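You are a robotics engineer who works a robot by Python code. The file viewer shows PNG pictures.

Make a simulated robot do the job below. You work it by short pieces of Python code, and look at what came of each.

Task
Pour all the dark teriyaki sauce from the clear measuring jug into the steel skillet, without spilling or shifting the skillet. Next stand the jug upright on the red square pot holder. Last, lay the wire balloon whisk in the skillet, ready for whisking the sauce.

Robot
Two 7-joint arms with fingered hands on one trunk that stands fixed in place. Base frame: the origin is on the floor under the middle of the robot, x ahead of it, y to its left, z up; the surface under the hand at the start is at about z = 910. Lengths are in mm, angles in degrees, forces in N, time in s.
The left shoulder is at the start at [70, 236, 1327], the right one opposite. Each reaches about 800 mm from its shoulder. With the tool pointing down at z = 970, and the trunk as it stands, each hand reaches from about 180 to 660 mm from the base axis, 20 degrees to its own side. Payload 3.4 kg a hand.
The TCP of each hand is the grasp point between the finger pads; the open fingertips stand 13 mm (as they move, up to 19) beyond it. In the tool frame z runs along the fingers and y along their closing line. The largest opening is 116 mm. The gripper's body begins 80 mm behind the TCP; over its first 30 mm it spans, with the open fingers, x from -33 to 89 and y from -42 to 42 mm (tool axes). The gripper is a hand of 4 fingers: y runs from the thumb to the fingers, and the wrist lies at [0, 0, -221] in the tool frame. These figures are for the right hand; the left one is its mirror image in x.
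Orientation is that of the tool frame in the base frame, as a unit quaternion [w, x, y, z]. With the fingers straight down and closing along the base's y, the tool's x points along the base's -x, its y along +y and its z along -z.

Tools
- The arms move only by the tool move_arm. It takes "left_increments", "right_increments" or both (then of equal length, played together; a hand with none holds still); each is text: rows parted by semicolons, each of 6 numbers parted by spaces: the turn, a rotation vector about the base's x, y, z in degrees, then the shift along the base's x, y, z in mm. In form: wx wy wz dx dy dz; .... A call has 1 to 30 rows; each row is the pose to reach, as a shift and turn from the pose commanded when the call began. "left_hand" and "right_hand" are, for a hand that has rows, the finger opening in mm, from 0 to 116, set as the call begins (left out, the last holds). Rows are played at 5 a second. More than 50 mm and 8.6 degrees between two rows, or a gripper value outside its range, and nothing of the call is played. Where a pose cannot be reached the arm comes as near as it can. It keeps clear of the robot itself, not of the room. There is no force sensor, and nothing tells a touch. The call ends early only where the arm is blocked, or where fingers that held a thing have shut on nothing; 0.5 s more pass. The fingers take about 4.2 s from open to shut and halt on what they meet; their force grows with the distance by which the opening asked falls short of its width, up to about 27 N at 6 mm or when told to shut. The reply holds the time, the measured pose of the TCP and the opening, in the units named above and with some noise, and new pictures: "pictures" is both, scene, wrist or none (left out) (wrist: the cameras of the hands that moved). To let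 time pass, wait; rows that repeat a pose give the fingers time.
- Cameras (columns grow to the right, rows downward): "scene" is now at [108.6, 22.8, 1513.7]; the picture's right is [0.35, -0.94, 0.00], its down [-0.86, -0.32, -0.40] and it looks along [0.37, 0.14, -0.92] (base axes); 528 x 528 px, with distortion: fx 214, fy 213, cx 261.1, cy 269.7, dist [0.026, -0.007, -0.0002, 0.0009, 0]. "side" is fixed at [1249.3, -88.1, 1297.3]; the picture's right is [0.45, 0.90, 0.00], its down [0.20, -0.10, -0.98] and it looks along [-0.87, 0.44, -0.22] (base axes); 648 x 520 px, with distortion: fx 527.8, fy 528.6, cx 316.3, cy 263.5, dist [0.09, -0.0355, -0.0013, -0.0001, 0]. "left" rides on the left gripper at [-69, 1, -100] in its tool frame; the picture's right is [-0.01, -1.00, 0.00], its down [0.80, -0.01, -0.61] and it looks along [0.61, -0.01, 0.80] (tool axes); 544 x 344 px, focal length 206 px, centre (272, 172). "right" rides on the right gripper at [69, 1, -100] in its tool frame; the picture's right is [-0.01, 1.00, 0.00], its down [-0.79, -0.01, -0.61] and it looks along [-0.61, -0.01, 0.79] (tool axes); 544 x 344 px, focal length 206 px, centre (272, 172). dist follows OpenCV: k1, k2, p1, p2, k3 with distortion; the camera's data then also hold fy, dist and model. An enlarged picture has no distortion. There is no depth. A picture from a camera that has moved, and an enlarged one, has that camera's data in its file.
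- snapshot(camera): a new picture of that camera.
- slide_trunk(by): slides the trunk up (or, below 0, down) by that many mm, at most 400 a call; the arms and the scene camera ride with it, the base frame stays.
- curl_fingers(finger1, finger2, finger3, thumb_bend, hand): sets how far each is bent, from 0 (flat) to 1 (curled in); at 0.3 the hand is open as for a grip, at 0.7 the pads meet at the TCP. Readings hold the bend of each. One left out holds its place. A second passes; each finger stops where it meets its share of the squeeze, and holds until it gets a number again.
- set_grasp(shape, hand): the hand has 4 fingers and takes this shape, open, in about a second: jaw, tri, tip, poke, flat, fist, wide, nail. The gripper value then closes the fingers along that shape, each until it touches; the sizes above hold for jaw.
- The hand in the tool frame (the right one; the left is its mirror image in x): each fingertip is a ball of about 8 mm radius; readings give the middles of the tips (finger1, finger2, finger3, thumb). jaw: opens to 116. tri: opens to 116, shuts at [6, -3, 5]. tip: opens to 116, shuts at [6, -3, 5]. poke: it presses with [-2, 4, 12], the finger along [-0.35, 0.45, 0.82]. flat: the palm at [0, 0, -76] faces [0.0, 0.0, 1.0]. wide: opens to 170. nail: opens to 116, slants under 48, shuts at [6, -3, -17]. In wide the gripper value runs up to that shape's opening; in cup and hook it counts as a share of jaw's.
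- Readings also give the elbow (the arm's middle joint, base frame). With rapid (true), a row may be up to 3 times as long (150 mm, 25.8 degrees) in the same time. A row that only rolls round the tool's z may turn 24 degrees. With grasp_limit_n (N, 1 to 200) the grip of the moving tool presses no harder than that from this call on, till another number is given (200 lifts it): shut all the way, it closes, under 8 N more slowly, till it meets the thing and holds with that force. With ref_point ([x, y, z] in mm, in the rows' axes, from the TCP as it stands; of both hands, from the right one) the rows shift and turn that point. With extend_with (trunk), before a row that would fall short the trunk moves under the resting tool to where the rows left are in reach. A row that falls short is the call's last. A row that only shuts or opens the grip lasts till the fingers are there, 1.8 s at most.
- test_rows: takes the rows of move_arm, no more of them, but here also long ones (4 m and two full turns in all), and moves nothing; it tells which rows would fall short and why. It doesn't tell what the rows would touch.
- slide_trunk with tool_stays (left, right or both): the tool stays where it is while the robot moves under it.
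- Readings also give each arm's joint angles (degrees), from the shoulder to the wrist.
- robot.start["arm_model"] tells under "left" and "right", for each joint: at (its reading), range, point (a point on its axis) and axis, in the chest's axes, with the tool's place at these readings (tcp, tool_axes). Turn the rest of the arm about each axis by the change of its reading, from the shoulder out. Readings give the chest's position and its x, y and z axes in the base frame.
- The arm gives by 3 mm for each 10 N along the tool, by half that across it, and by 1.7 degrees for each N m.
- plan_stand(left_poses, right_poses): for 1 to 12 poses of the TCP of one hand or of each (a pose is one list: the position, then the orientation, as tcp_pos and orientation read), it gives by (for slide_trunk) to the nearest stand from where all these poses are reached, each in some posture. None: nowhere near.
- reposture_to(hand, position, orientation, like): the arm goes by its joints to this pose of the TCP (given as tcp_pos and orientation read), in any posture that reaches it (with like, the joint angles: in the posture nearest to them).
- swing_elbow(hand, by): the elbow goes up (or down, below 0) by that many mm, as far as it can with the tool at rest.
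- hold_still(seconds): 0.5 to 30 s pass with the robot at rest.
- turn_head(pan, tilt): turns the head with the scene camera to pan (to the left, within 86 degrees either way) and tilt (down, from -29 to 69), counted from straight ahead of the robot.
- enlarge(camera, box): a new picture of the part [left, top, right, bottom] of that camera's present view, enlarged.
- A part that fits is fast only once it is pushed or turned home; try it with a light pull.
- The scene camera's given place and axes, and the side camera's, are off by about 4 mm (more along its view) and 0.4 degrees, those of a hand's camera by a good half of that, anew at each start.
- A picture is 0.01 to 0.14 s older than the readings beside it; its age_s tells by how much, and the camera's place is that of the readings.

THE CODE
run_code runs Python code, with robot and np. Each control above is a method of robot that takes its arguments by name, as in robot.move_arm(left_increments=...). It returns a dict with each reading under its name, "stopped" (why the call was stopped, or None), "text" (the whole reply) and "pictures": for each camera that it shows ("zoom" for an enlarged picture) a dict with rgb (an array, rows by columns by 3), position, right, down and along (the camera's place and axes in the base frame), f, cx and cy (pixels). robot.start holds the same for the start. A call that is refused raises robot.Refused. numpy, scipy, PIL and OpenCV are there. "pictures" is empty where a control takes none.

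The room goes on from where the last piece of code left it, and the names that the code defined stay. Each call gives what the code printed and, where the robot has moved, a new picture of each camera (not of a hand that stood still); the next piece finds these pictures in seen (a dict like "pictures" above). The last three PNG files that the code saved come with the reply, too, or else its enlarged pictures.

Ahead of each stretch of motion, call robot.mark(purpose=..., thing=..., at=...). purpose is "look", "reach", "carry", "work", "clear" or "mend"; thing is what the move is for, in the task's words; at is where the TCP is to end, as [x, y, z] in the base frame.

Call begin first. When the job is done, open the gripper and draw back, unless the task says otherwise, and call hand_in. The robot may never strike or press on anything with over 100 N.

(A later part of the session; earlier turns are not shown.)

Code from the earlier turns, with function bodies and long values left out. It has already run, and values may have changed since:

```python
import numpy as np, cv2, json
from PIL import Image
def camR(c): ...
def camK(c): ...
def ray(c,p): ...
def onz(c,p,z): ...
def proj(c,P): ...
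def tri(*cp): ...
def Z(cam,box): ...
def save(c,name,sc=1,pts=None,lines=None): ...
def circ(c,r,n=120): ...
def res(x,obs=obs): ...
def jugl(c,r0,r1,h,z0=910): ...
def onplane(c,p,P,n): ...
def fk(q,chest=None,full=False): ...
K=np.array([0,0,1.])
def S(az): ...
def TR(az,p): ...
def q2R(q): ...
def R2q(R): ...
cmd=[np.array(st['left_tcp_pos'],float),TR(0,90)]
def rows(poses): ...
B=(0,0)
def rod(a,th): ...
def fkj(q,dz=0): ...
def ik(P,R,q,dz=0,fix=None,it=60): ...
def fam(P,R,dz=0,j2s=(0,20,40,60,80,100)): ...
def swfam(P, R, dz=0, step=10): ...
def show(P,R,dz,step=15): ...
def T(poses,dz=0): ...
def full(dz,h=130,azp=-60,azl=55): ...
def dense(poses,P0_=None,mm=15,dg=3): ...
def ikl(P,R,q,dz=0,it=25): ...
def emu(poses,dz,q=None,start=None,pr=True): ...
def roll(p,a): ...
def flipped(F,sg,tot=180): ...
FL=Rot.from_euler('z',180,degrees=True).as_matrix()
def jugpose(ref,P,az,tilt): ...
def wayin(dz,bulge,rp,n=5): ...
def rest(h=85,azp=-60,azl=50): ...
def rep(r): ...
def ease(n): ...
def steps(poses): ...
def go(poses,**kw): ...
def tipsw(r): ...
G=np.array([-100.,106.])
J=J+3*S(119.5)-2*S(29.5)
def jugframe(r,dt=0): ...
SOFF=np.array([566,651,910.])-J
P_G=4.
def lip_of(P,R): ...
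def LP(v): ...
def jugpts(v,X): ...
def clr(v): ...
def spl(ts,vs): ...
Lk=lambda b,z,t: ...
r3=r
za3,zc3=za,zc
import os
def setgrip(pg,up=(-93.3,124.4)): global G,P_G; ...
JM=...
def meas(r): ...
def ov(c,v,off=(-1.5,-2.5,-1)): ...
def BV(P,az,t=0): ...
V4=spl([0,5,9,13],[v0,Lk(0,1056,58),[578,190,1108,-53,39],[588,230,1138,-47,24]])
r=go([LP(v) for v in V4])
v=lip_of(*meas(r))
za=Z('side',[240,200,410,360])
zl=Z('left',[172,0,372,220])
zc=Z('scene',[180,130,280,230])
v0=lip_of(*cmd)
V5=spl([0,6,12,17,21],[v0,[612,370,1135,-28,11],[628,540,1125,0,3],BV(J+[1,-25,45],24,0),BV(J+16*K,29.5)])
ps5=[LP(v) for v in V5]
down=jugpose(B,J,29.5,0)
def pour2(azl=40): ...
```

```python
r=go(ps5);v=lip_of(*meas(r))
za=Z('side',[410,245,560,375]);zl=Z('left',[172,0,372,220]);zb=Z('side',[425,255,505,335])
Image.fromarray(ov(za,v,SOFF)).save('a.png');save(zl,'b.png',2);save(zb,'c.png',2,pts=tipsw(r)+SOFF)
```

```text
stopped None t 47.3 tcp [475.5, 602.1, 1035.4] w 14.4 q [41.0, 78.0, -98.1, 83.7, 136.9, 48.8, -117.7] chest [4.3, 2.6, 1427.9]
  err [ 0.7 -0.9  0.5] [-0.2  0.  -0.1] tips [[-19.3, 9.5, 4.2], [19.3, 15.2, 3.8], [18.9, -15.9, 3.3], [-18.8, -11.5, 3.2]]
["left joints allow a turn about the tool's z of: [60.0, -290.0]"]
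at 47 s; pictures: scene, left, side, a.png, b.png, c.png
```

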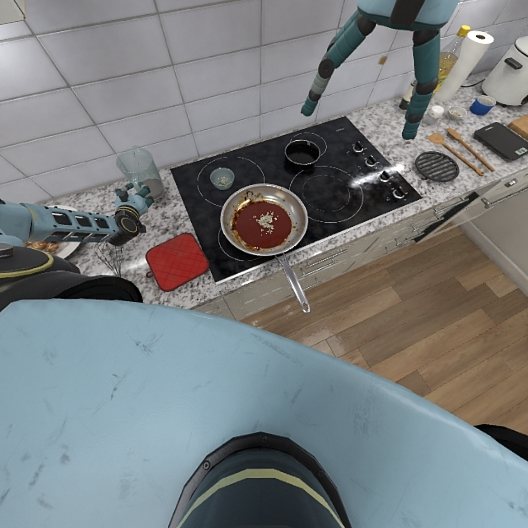

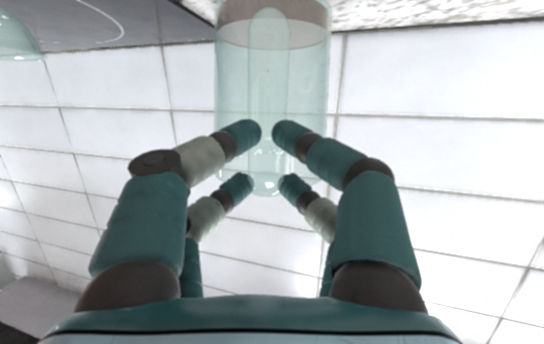

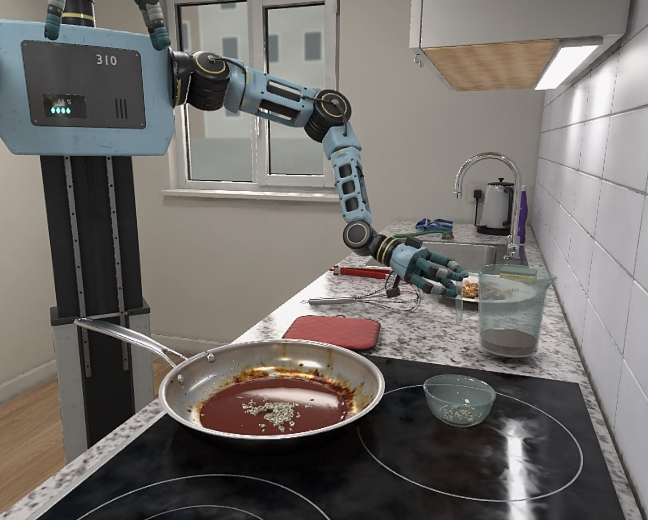

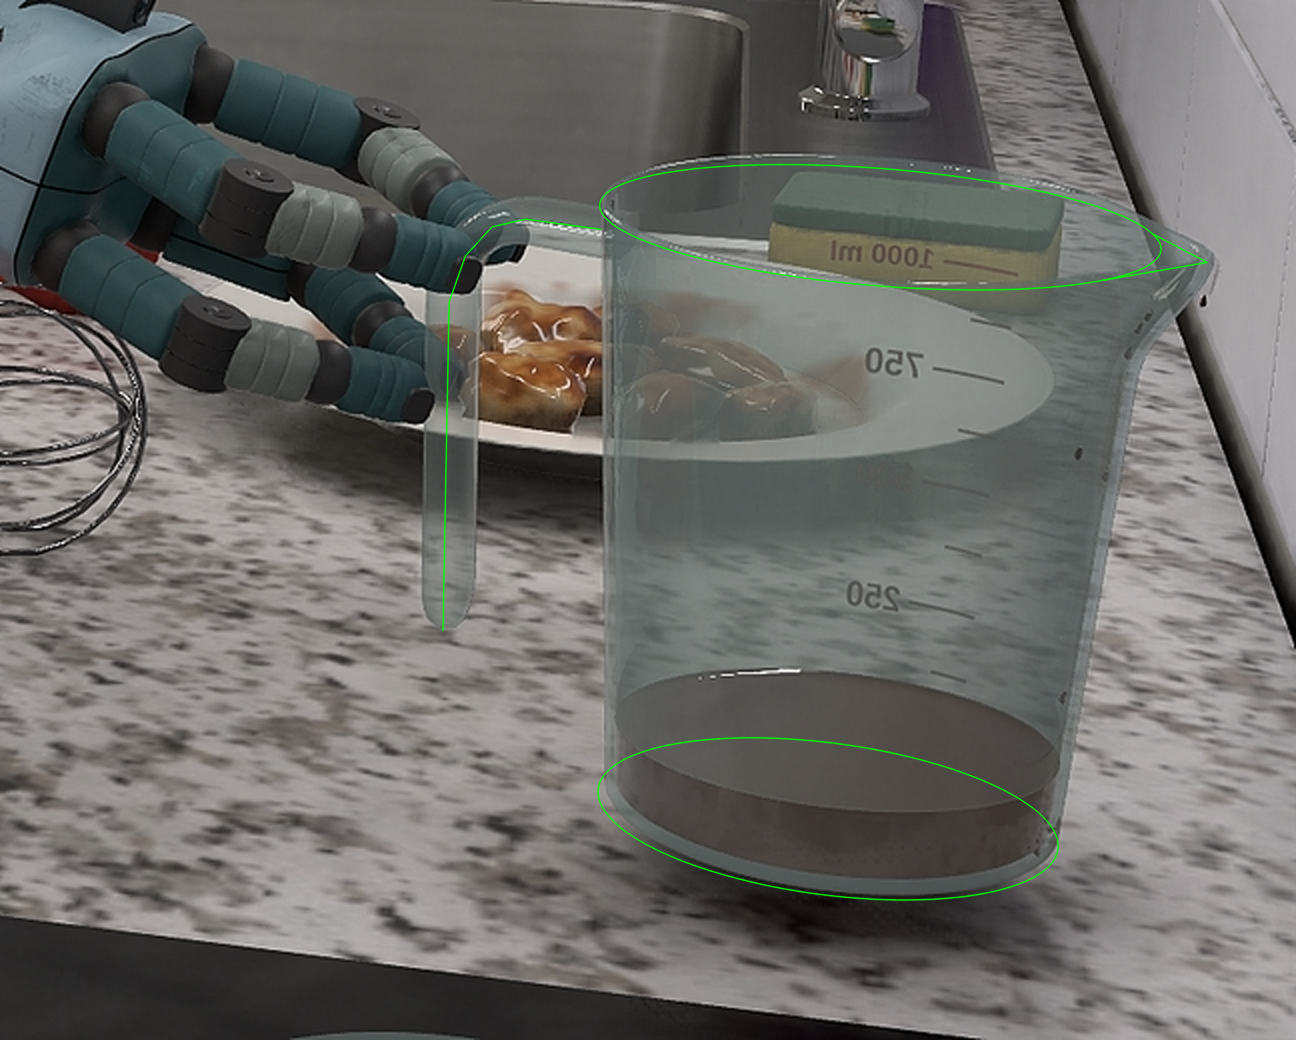

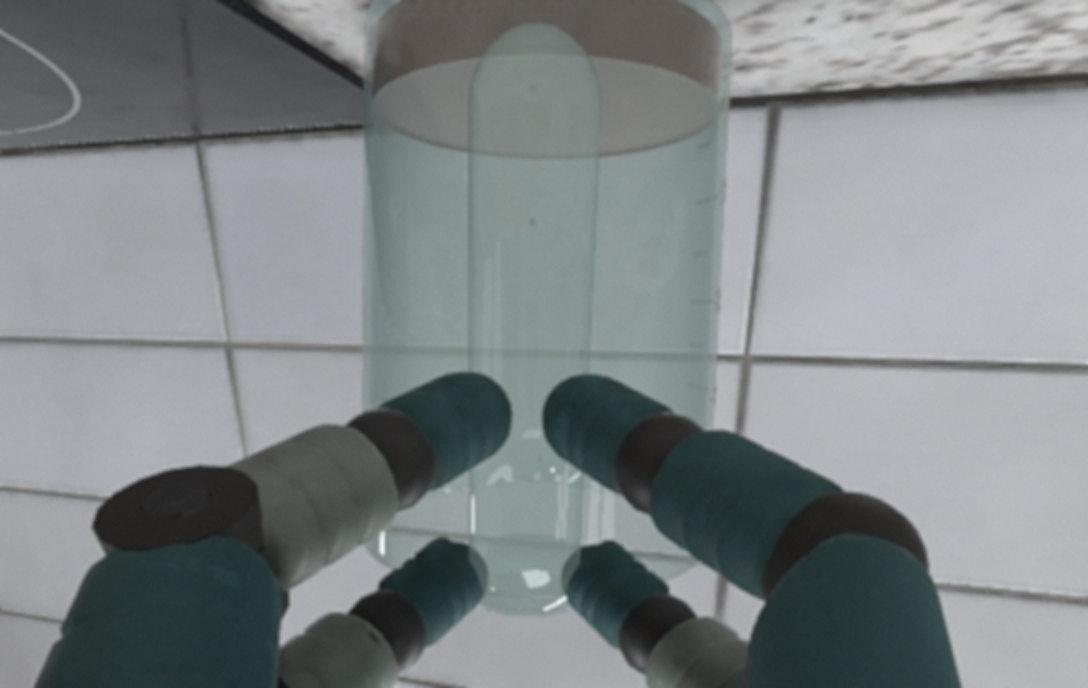

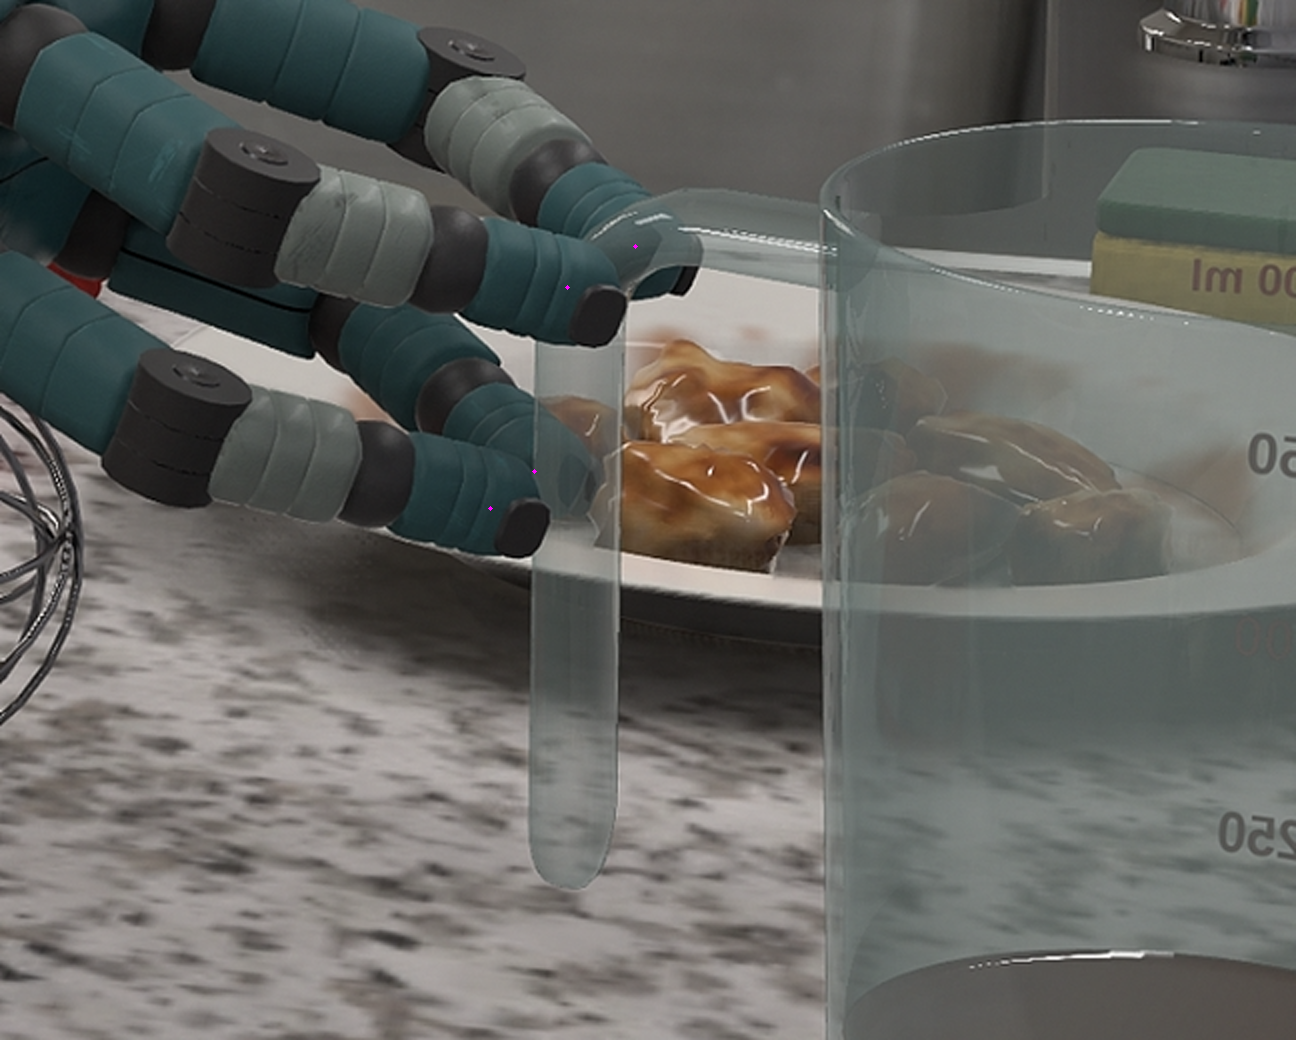

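```python
r=go([jugpose(B,J+(16-18*f)*K,29.5,0) for f in ease(5)])
ps=[tuple(cmd)]*3
J2=J+1.0*S(29.5)
for f in ease(6):
    setgrip(18-14.5*f);ps.append(jugpose(B,J+f*S(29.5)-(2-1*f)*K,29.5,0))
r=go(ps,left_hand=34)
zb=Z('side',[425,262,505,342]);zl=Z('left',[172,0,372,220])
save(zb,'a.png',2,pts=tipsw(r));save(zl,'b.png',2)
```

```text
stopped None t 51.9 tcp [475.4, 602.2, 1019.5] w 14.4 q [39.4, 74.5, -98.4, 79.2, 135.3, 49.6, -114.8] chest [3.5, 2.1, 1428.1]
  err [ 0.6 -0.8  2.6] [ 0.1 -0.2  0. ] tips [[-19.3, 9.5, 4.2], [19.3, 15.2, 3.8], [18.9, -15.9, 3.3], [-18.8, -11.5, 3.2]]
["left joints allow a turn about the tool's z of: [60.0, -290.0]"]
stopped None t 55.2 tcp [479.4, 605.5, 1018.1] w 34.0 q [36.5, 63.3, -102.5, 64.2, 128.8, 65.2, -103.8] chest [3.8, 2.1, 1426.9]
  err [-0.2 -0.2  2.1] [-0.2 -0.   0.3] tips [[-19.0, 25.2, 5.3], [18.1, 24.7, 5.2], [18.6, -25.2, 4.2], [-19.2, -24.4, 4.1]]
["left joints allow a turn about the tool's z of: [70.0, -280.0]"]
at 55 s; pictures: scene, left, side, a.png, b.png
```

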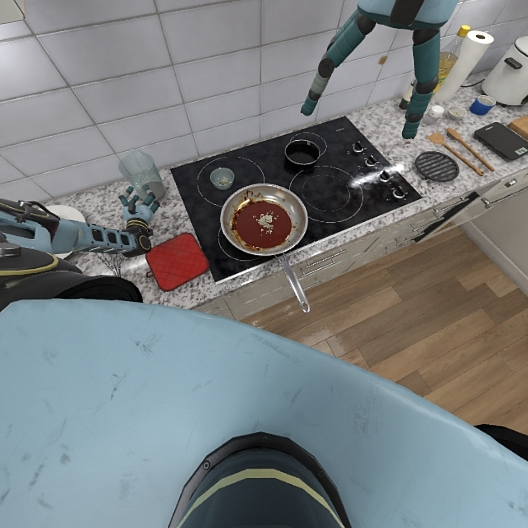

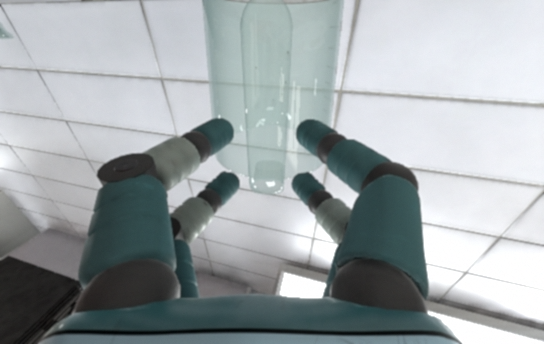

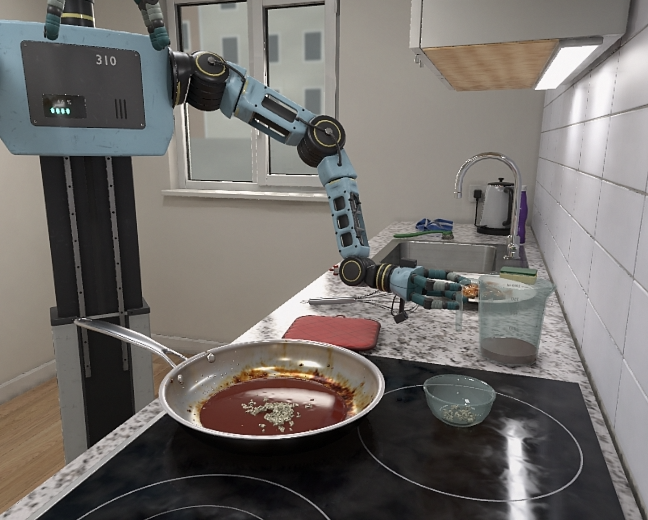

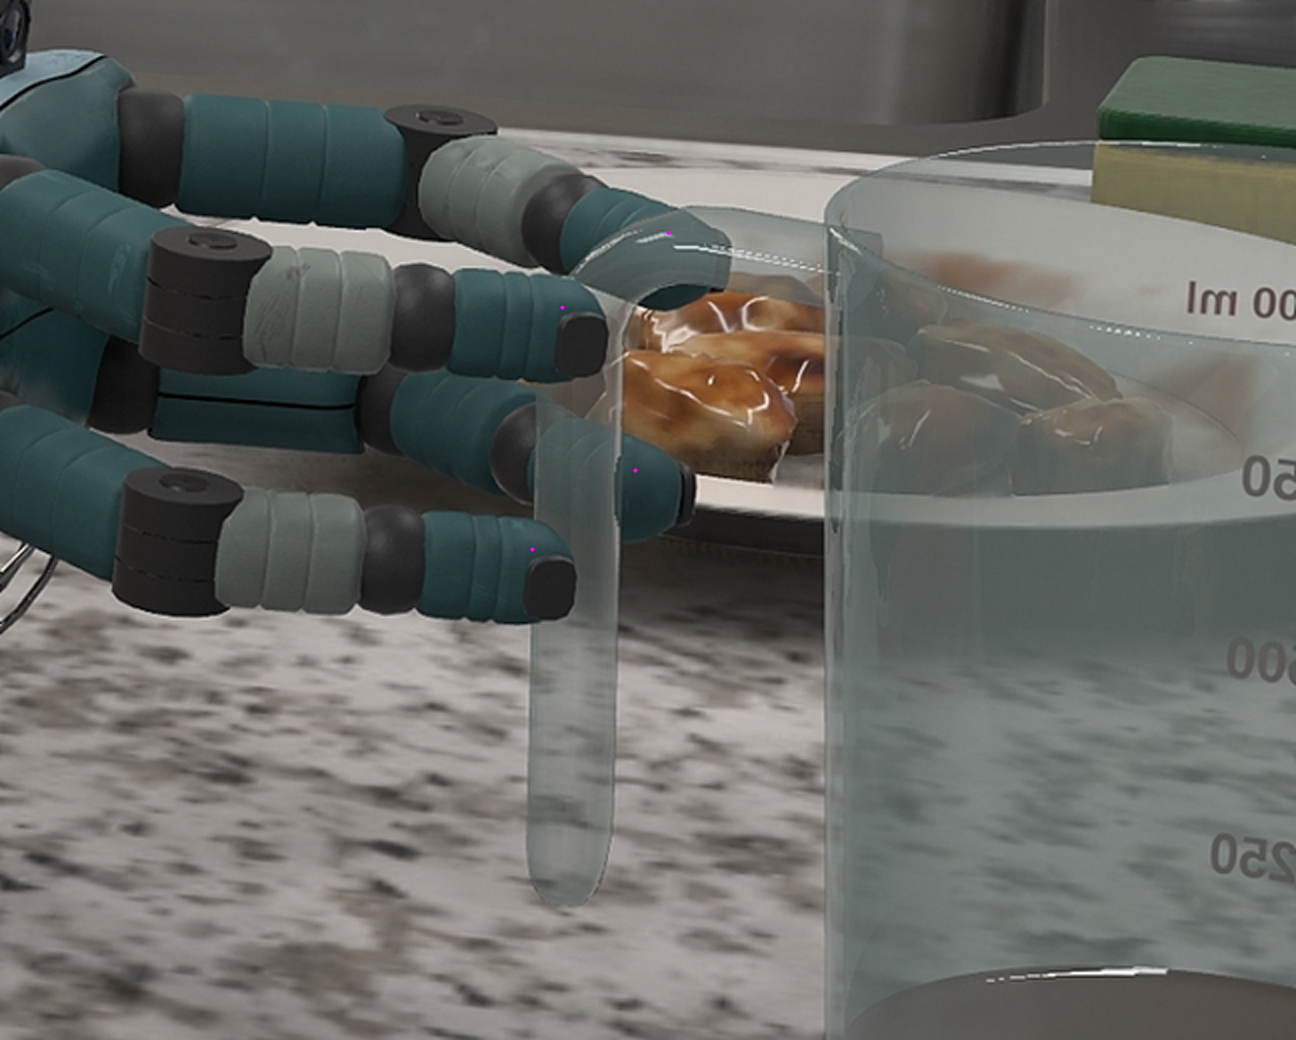

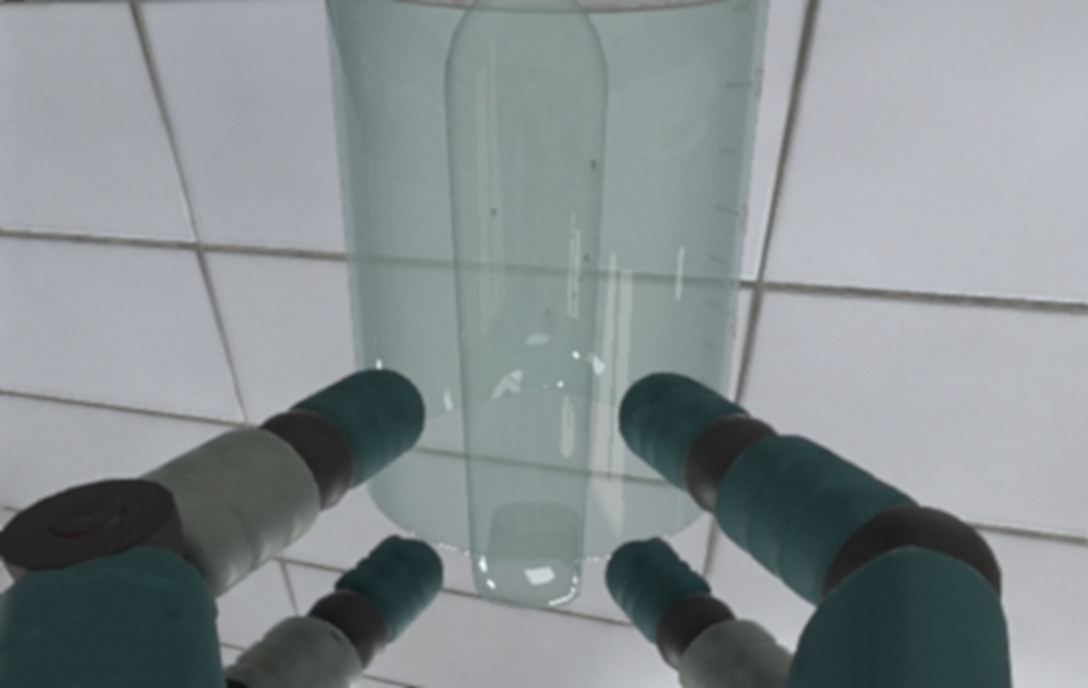

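```python
g=(cmd[0]+0.9*S(119.5)+0.7*S(29.5),TR(31,3.5)@FL)
r=go([g]*5,left_hand=0);rg2=r
zb=Z('side',[425,262,505,342]);zl0=Z('left',[172,0,372,220])
save(zb,'a.png',2,pts=tipsw(r));save(zl0,'b.png',2)
```

```text
stopped None t 60.0 tcp [478.5, 607.4, 1017.2] w 17.7 q [36.5, 63.2, -102.0, 64.5, 130.2, 65.3, -105.0] chest [3.9, 2.1, 1426.9]
  err [-1.3  0.5  1.2] [-0.1  0.2  0. ] tips [[-18.8, 16.9, 3.7], [18.3, 18.1, 5.2], [18.3, -14.2, 4.4], [-18.6, -15.2, 4.1]]
["left joints allow a turn about the tool's z of: [70.0, -280.0]"]
at 60 s; pictures: scene, left, side, a.png, b.png
```

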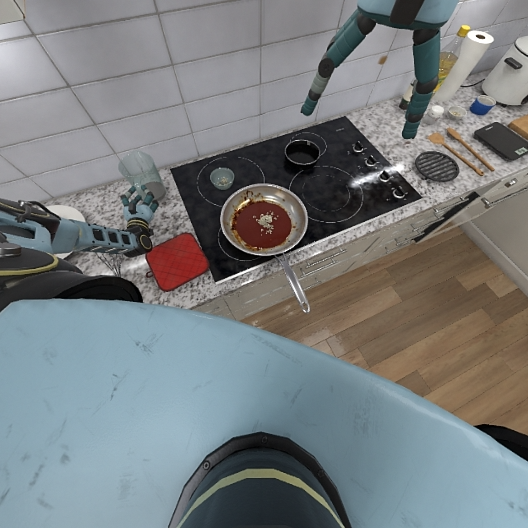

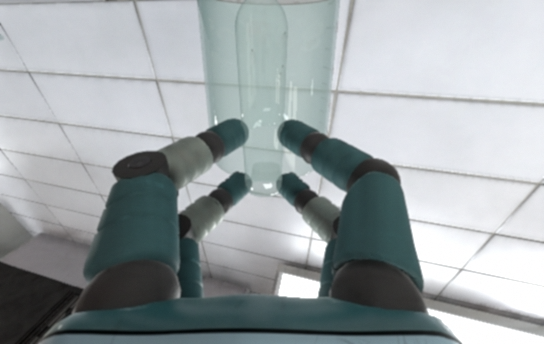

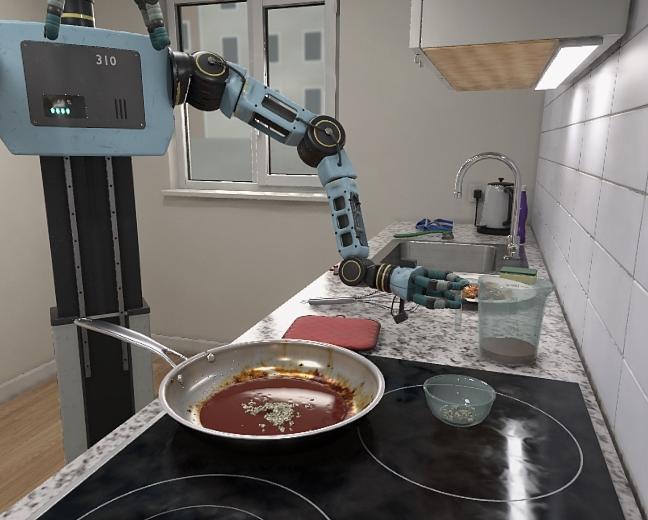

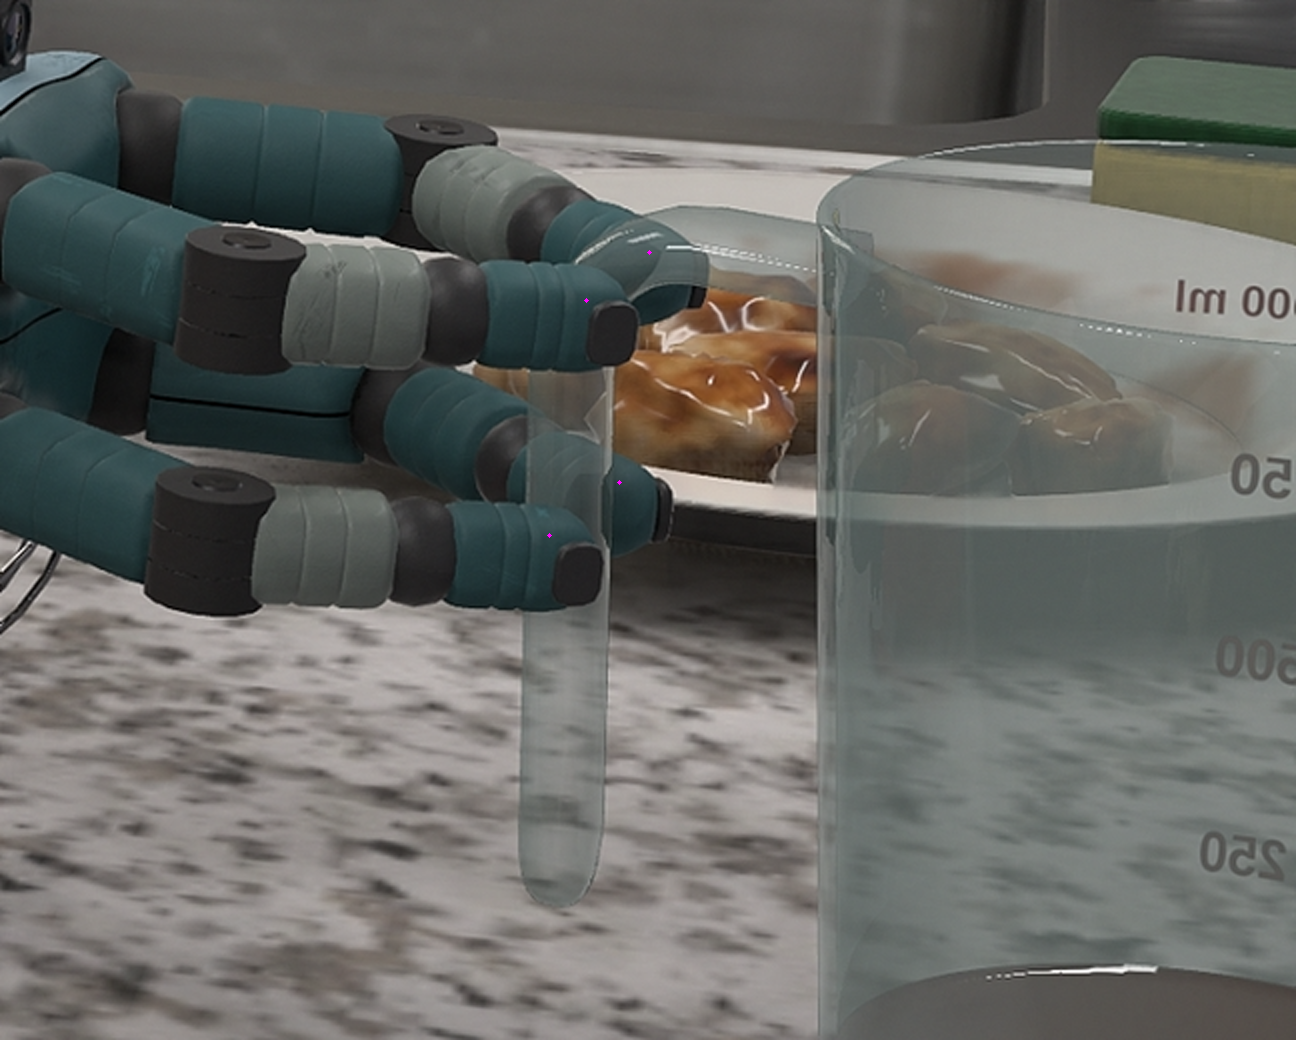

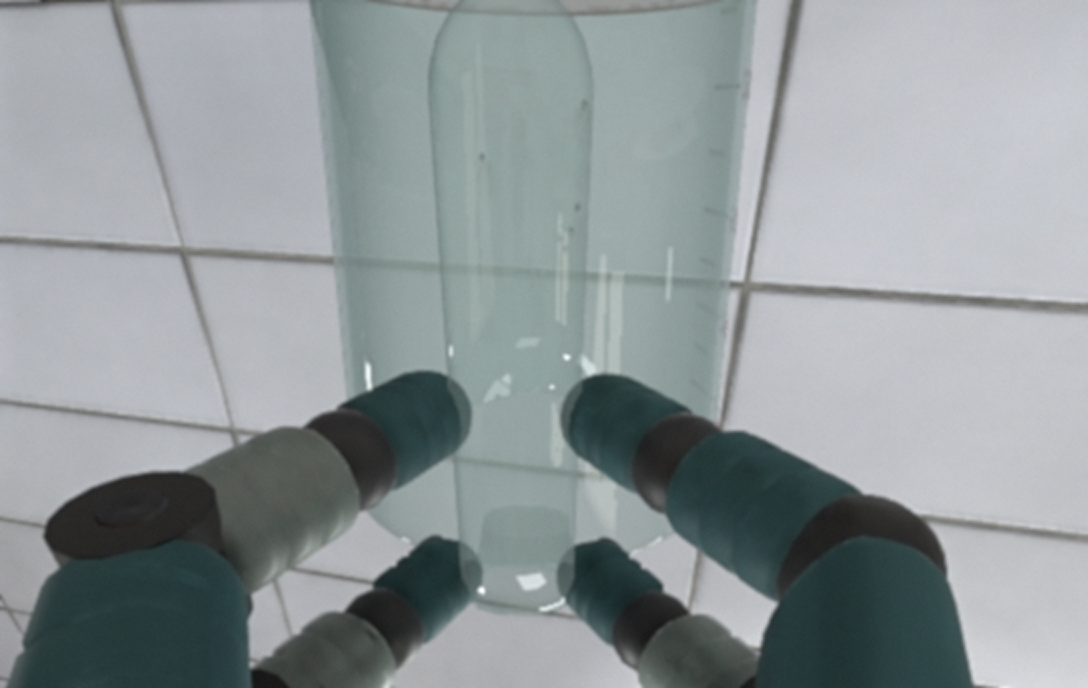

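```python
zb0=Z('side',[425,262,505,342])
setgrip(3.5,(-91.8,124.));v0=lip_of(*cmd)
robot.mark(purpose='carry',thing='clear measuring jug',at=[488,304,1167])
r=go([LP(v0+np.array([0,0,22*f,0,0])) for f in ease(5)]);v=lip_of(*meas(r))
za=Z('side',[410,242,560,372]);zl=Z('left',[172,0,372,220])
Image.fromarray(ov(za,v,SOFF)).save('a.png');save(zl,'b.png',2);Image.fromarray(np.hstack([zb['rgb'],zb0['rgb']])).save('c.png')
```

```text
stopped None t 64.8 tcp [480.2, 605.8, 1037.7] w 18.0 q [38.0, 68.0, -100.9, 71.7, 130.6, 65.2, -108.7] chest [4.3, 3.6, 1427.3]
  err [ 0.4 -1.1 -0.3] [0.1 0.2 0. ] tips [[-18.8, 16.9, 3.7], [19.9, 15.5, 4.8], [18.3, -14.2, 4.4], [-18.9, -15.1, 3.5]]
["left joints allow a turn about the tool's z of: [70.0, -280.0]"]
at 65 s; pictures: scene, left, side, a.png, b.png, c.png
```

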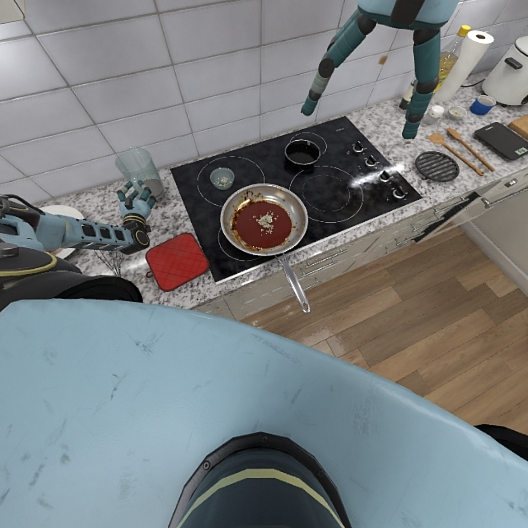

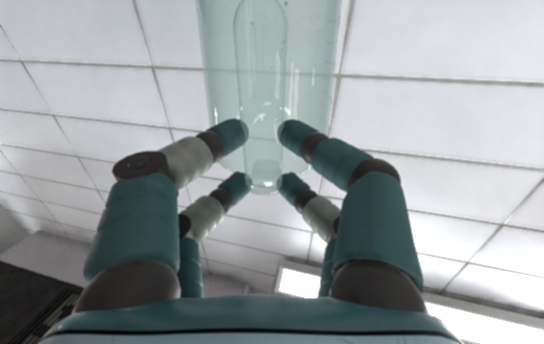

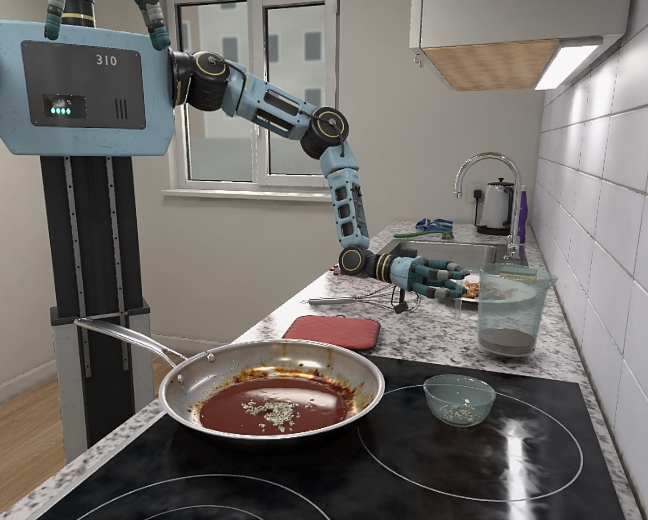

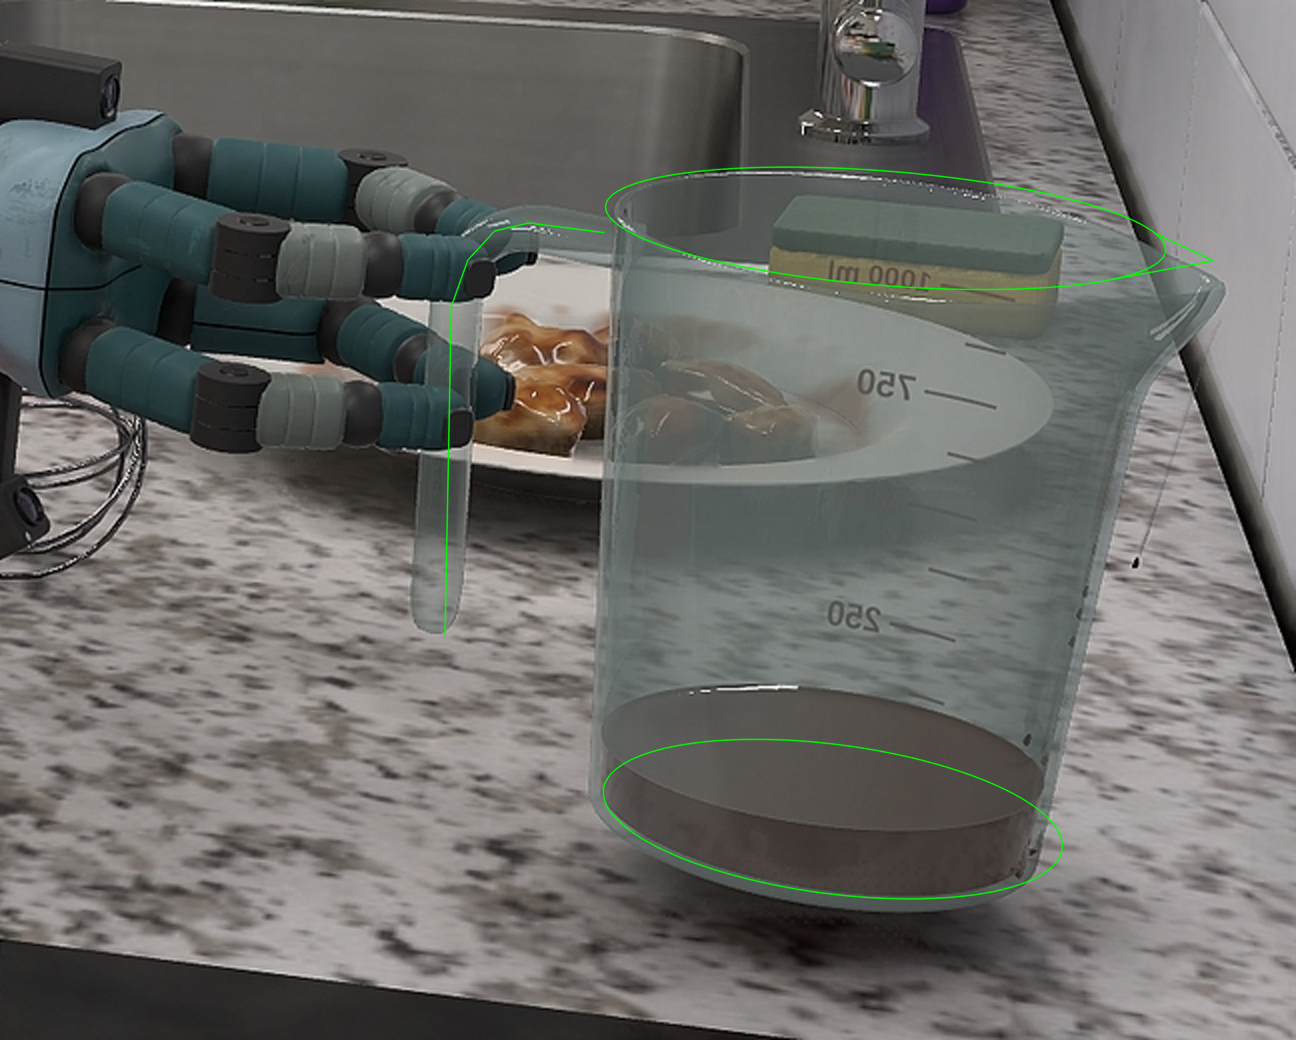

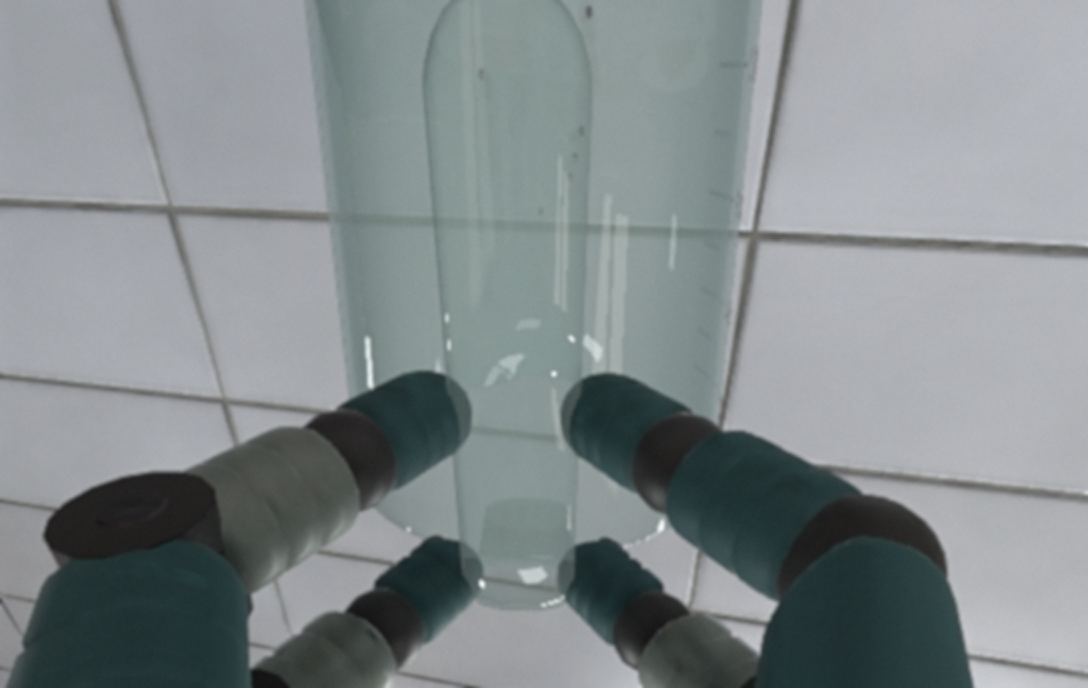

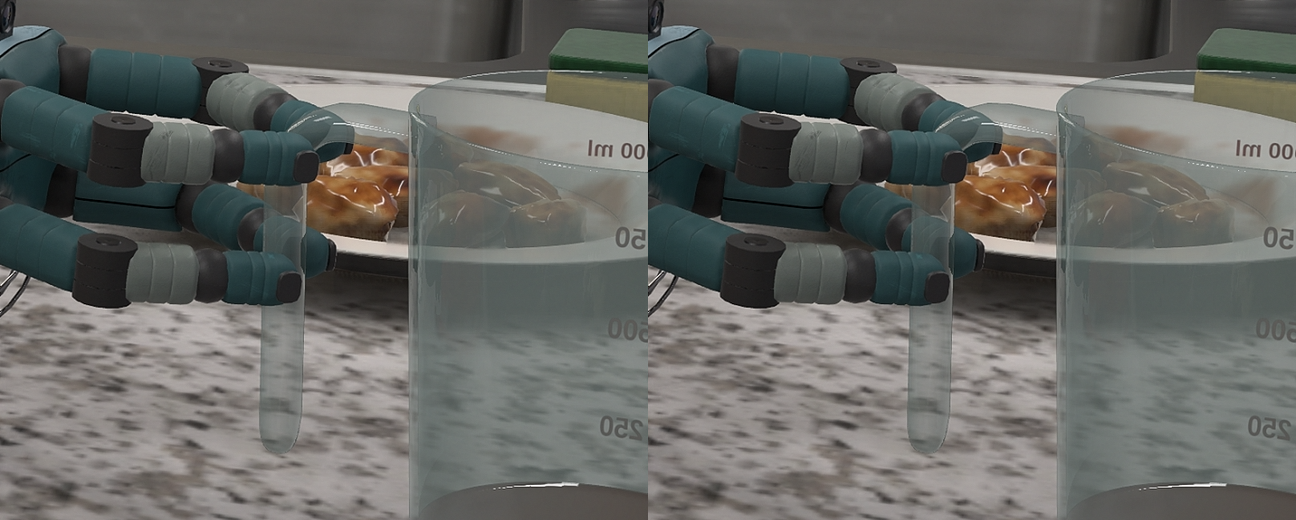

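```python
v0=lip_of(*cmd)
V1=spl([0,7,13,19,23,27,30],[v0,[635,620,1137,17,7],[625,445,1137,-15,16],[590,265,1110,-44,32],[570,210,1078,-53,45],Lk(20,1050,57),Lk(22,1035,63)])
V2=spl([0,5,12,19,30],[Lk(22,1035,63),Lk(24,1012,72),Lk(27,995,80),Lk(30,983,88),Lk(40,979,108)])
print([clr(v)[0] for v in V1],[clr(v)[0] for v in V2])
t=T([LP(v) for v in list(V1[2::3])+list(V2[2::3])]);print(t)
if t.startswith('every'):
    r=go([LP(v) for v in V1]);v=lip_of(*meas(r))
    za=Z('side',[220,205,390,365]);zl=Z('left',[172,0,372,220])
    Image.fromarray(ov(za,v)).save('a.png');save(zl,'b.png',2)
```

```text
[262, 257, 250, 240, 230, 219, 208, 194, 177, 157, 136, 117, 100, 84, 68, 54, 43, 37, 34, 33, 32, 31, 29, 28, 27, 26, 25, 24, 23, 23] [23, 23, 23, 24, 24, 25, 25, 25, 25, 26, 26, 27, 27, 28, 28, 29, 30, 31, 33, 36, 40, 44, 48, 52, 56, 60, 63, 65, 67, 67]
every row is in reach
stopped None t 75.4 tcp [498.6, 289.5, 1166.7] w 17.3 q [36.4, 65.1, -35.2, 104.6, -97.7, 77.5, 62.5] chest [4.8, 2.1, 1427.8]
  err [-0.3  0.9 -0.1] [-0.1  0.2 -0.2] tips [[-19.0, 14.5, 3.8], [19.7, 16.0, 4.1], [18.3, -14.2, 4.4], [-17.9, -16.3, 3.6]]
["left joints allow a turn about the tool's z of: [230.0, -110.0]"]
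at 75 s; pictures: scene, left, side, a.png, b.png
```

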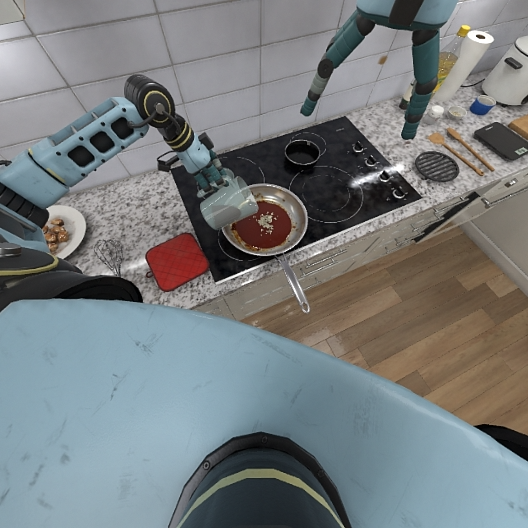

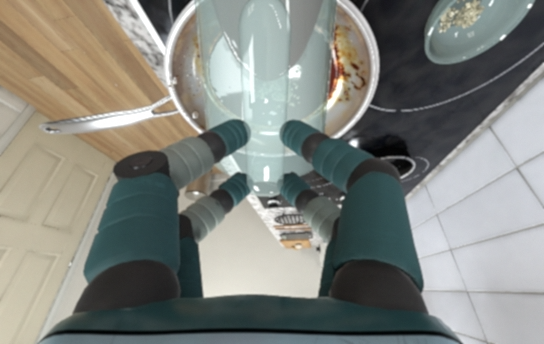

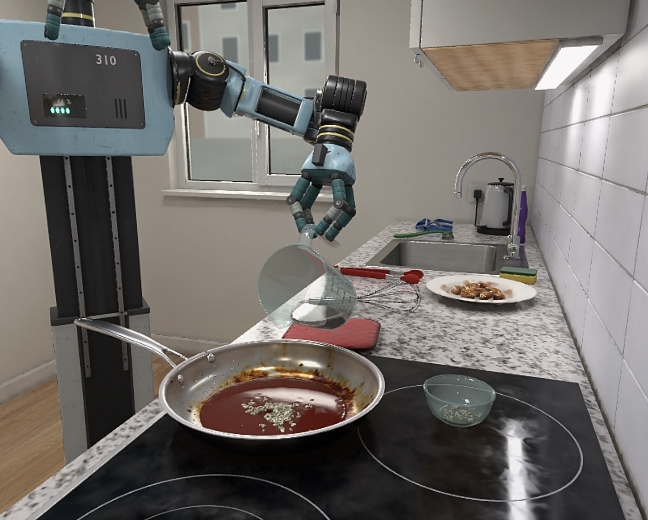

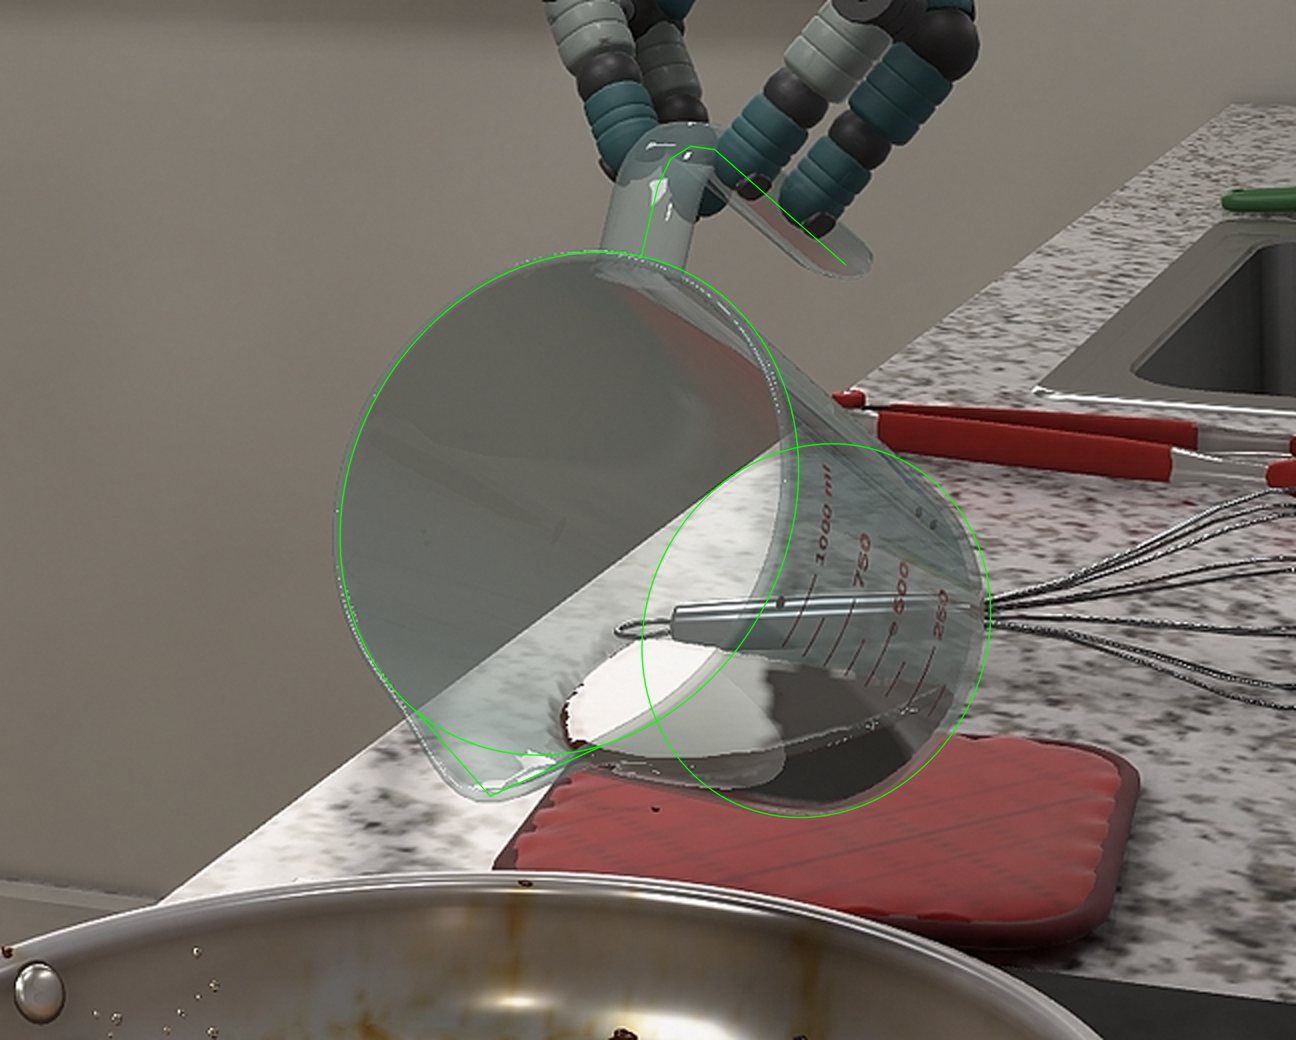

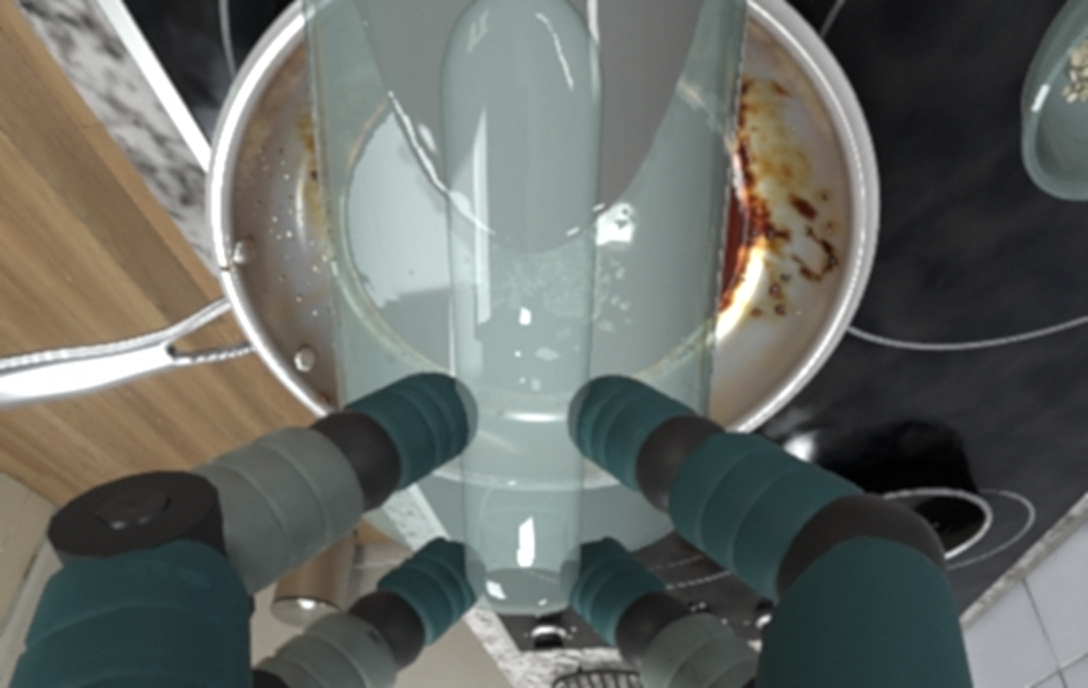

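```python
robot.mark(purpose='work',thing='pour the teriyaki sauce into the steel skillet',at=LP(V2[-1])[0].round().tolist())
r=go([LP(v) for v in V2]);v=lip_of(*meas(r))
za=Z('side',[130,220,400,460]);zl=Z('left',[172,0,372,220]);zc=Z('scene',[190,140,320,270])
Image.fromarray(ov(za,v)).save('a.png');save(zl,'b.png',2);save(zc,'c.png',2)
```

```text
stopped None t 82.6 tcp [560.6, 201.3, 1149.8] w 15.8 q [74.7, 14.4, -72.2, 50.3, -118.6, 110.7, 67.1] chest [5.5, 0.4, 1426.7]
  err [-0.1  0.8 -0.6] [ 0.1 -0.   0.1] tips [[-18.2, 16.1, 4.3], [19.1, 4.9, 0.7], [19.2, -4.7, -0.7], [-17.9, -16.3, 3.6]]
["left joints allow a turn about the tool's z of: [240.0, -110.0]"]
at 83 s; pictures: scene, left, side, a.png, b.png, c.png
```

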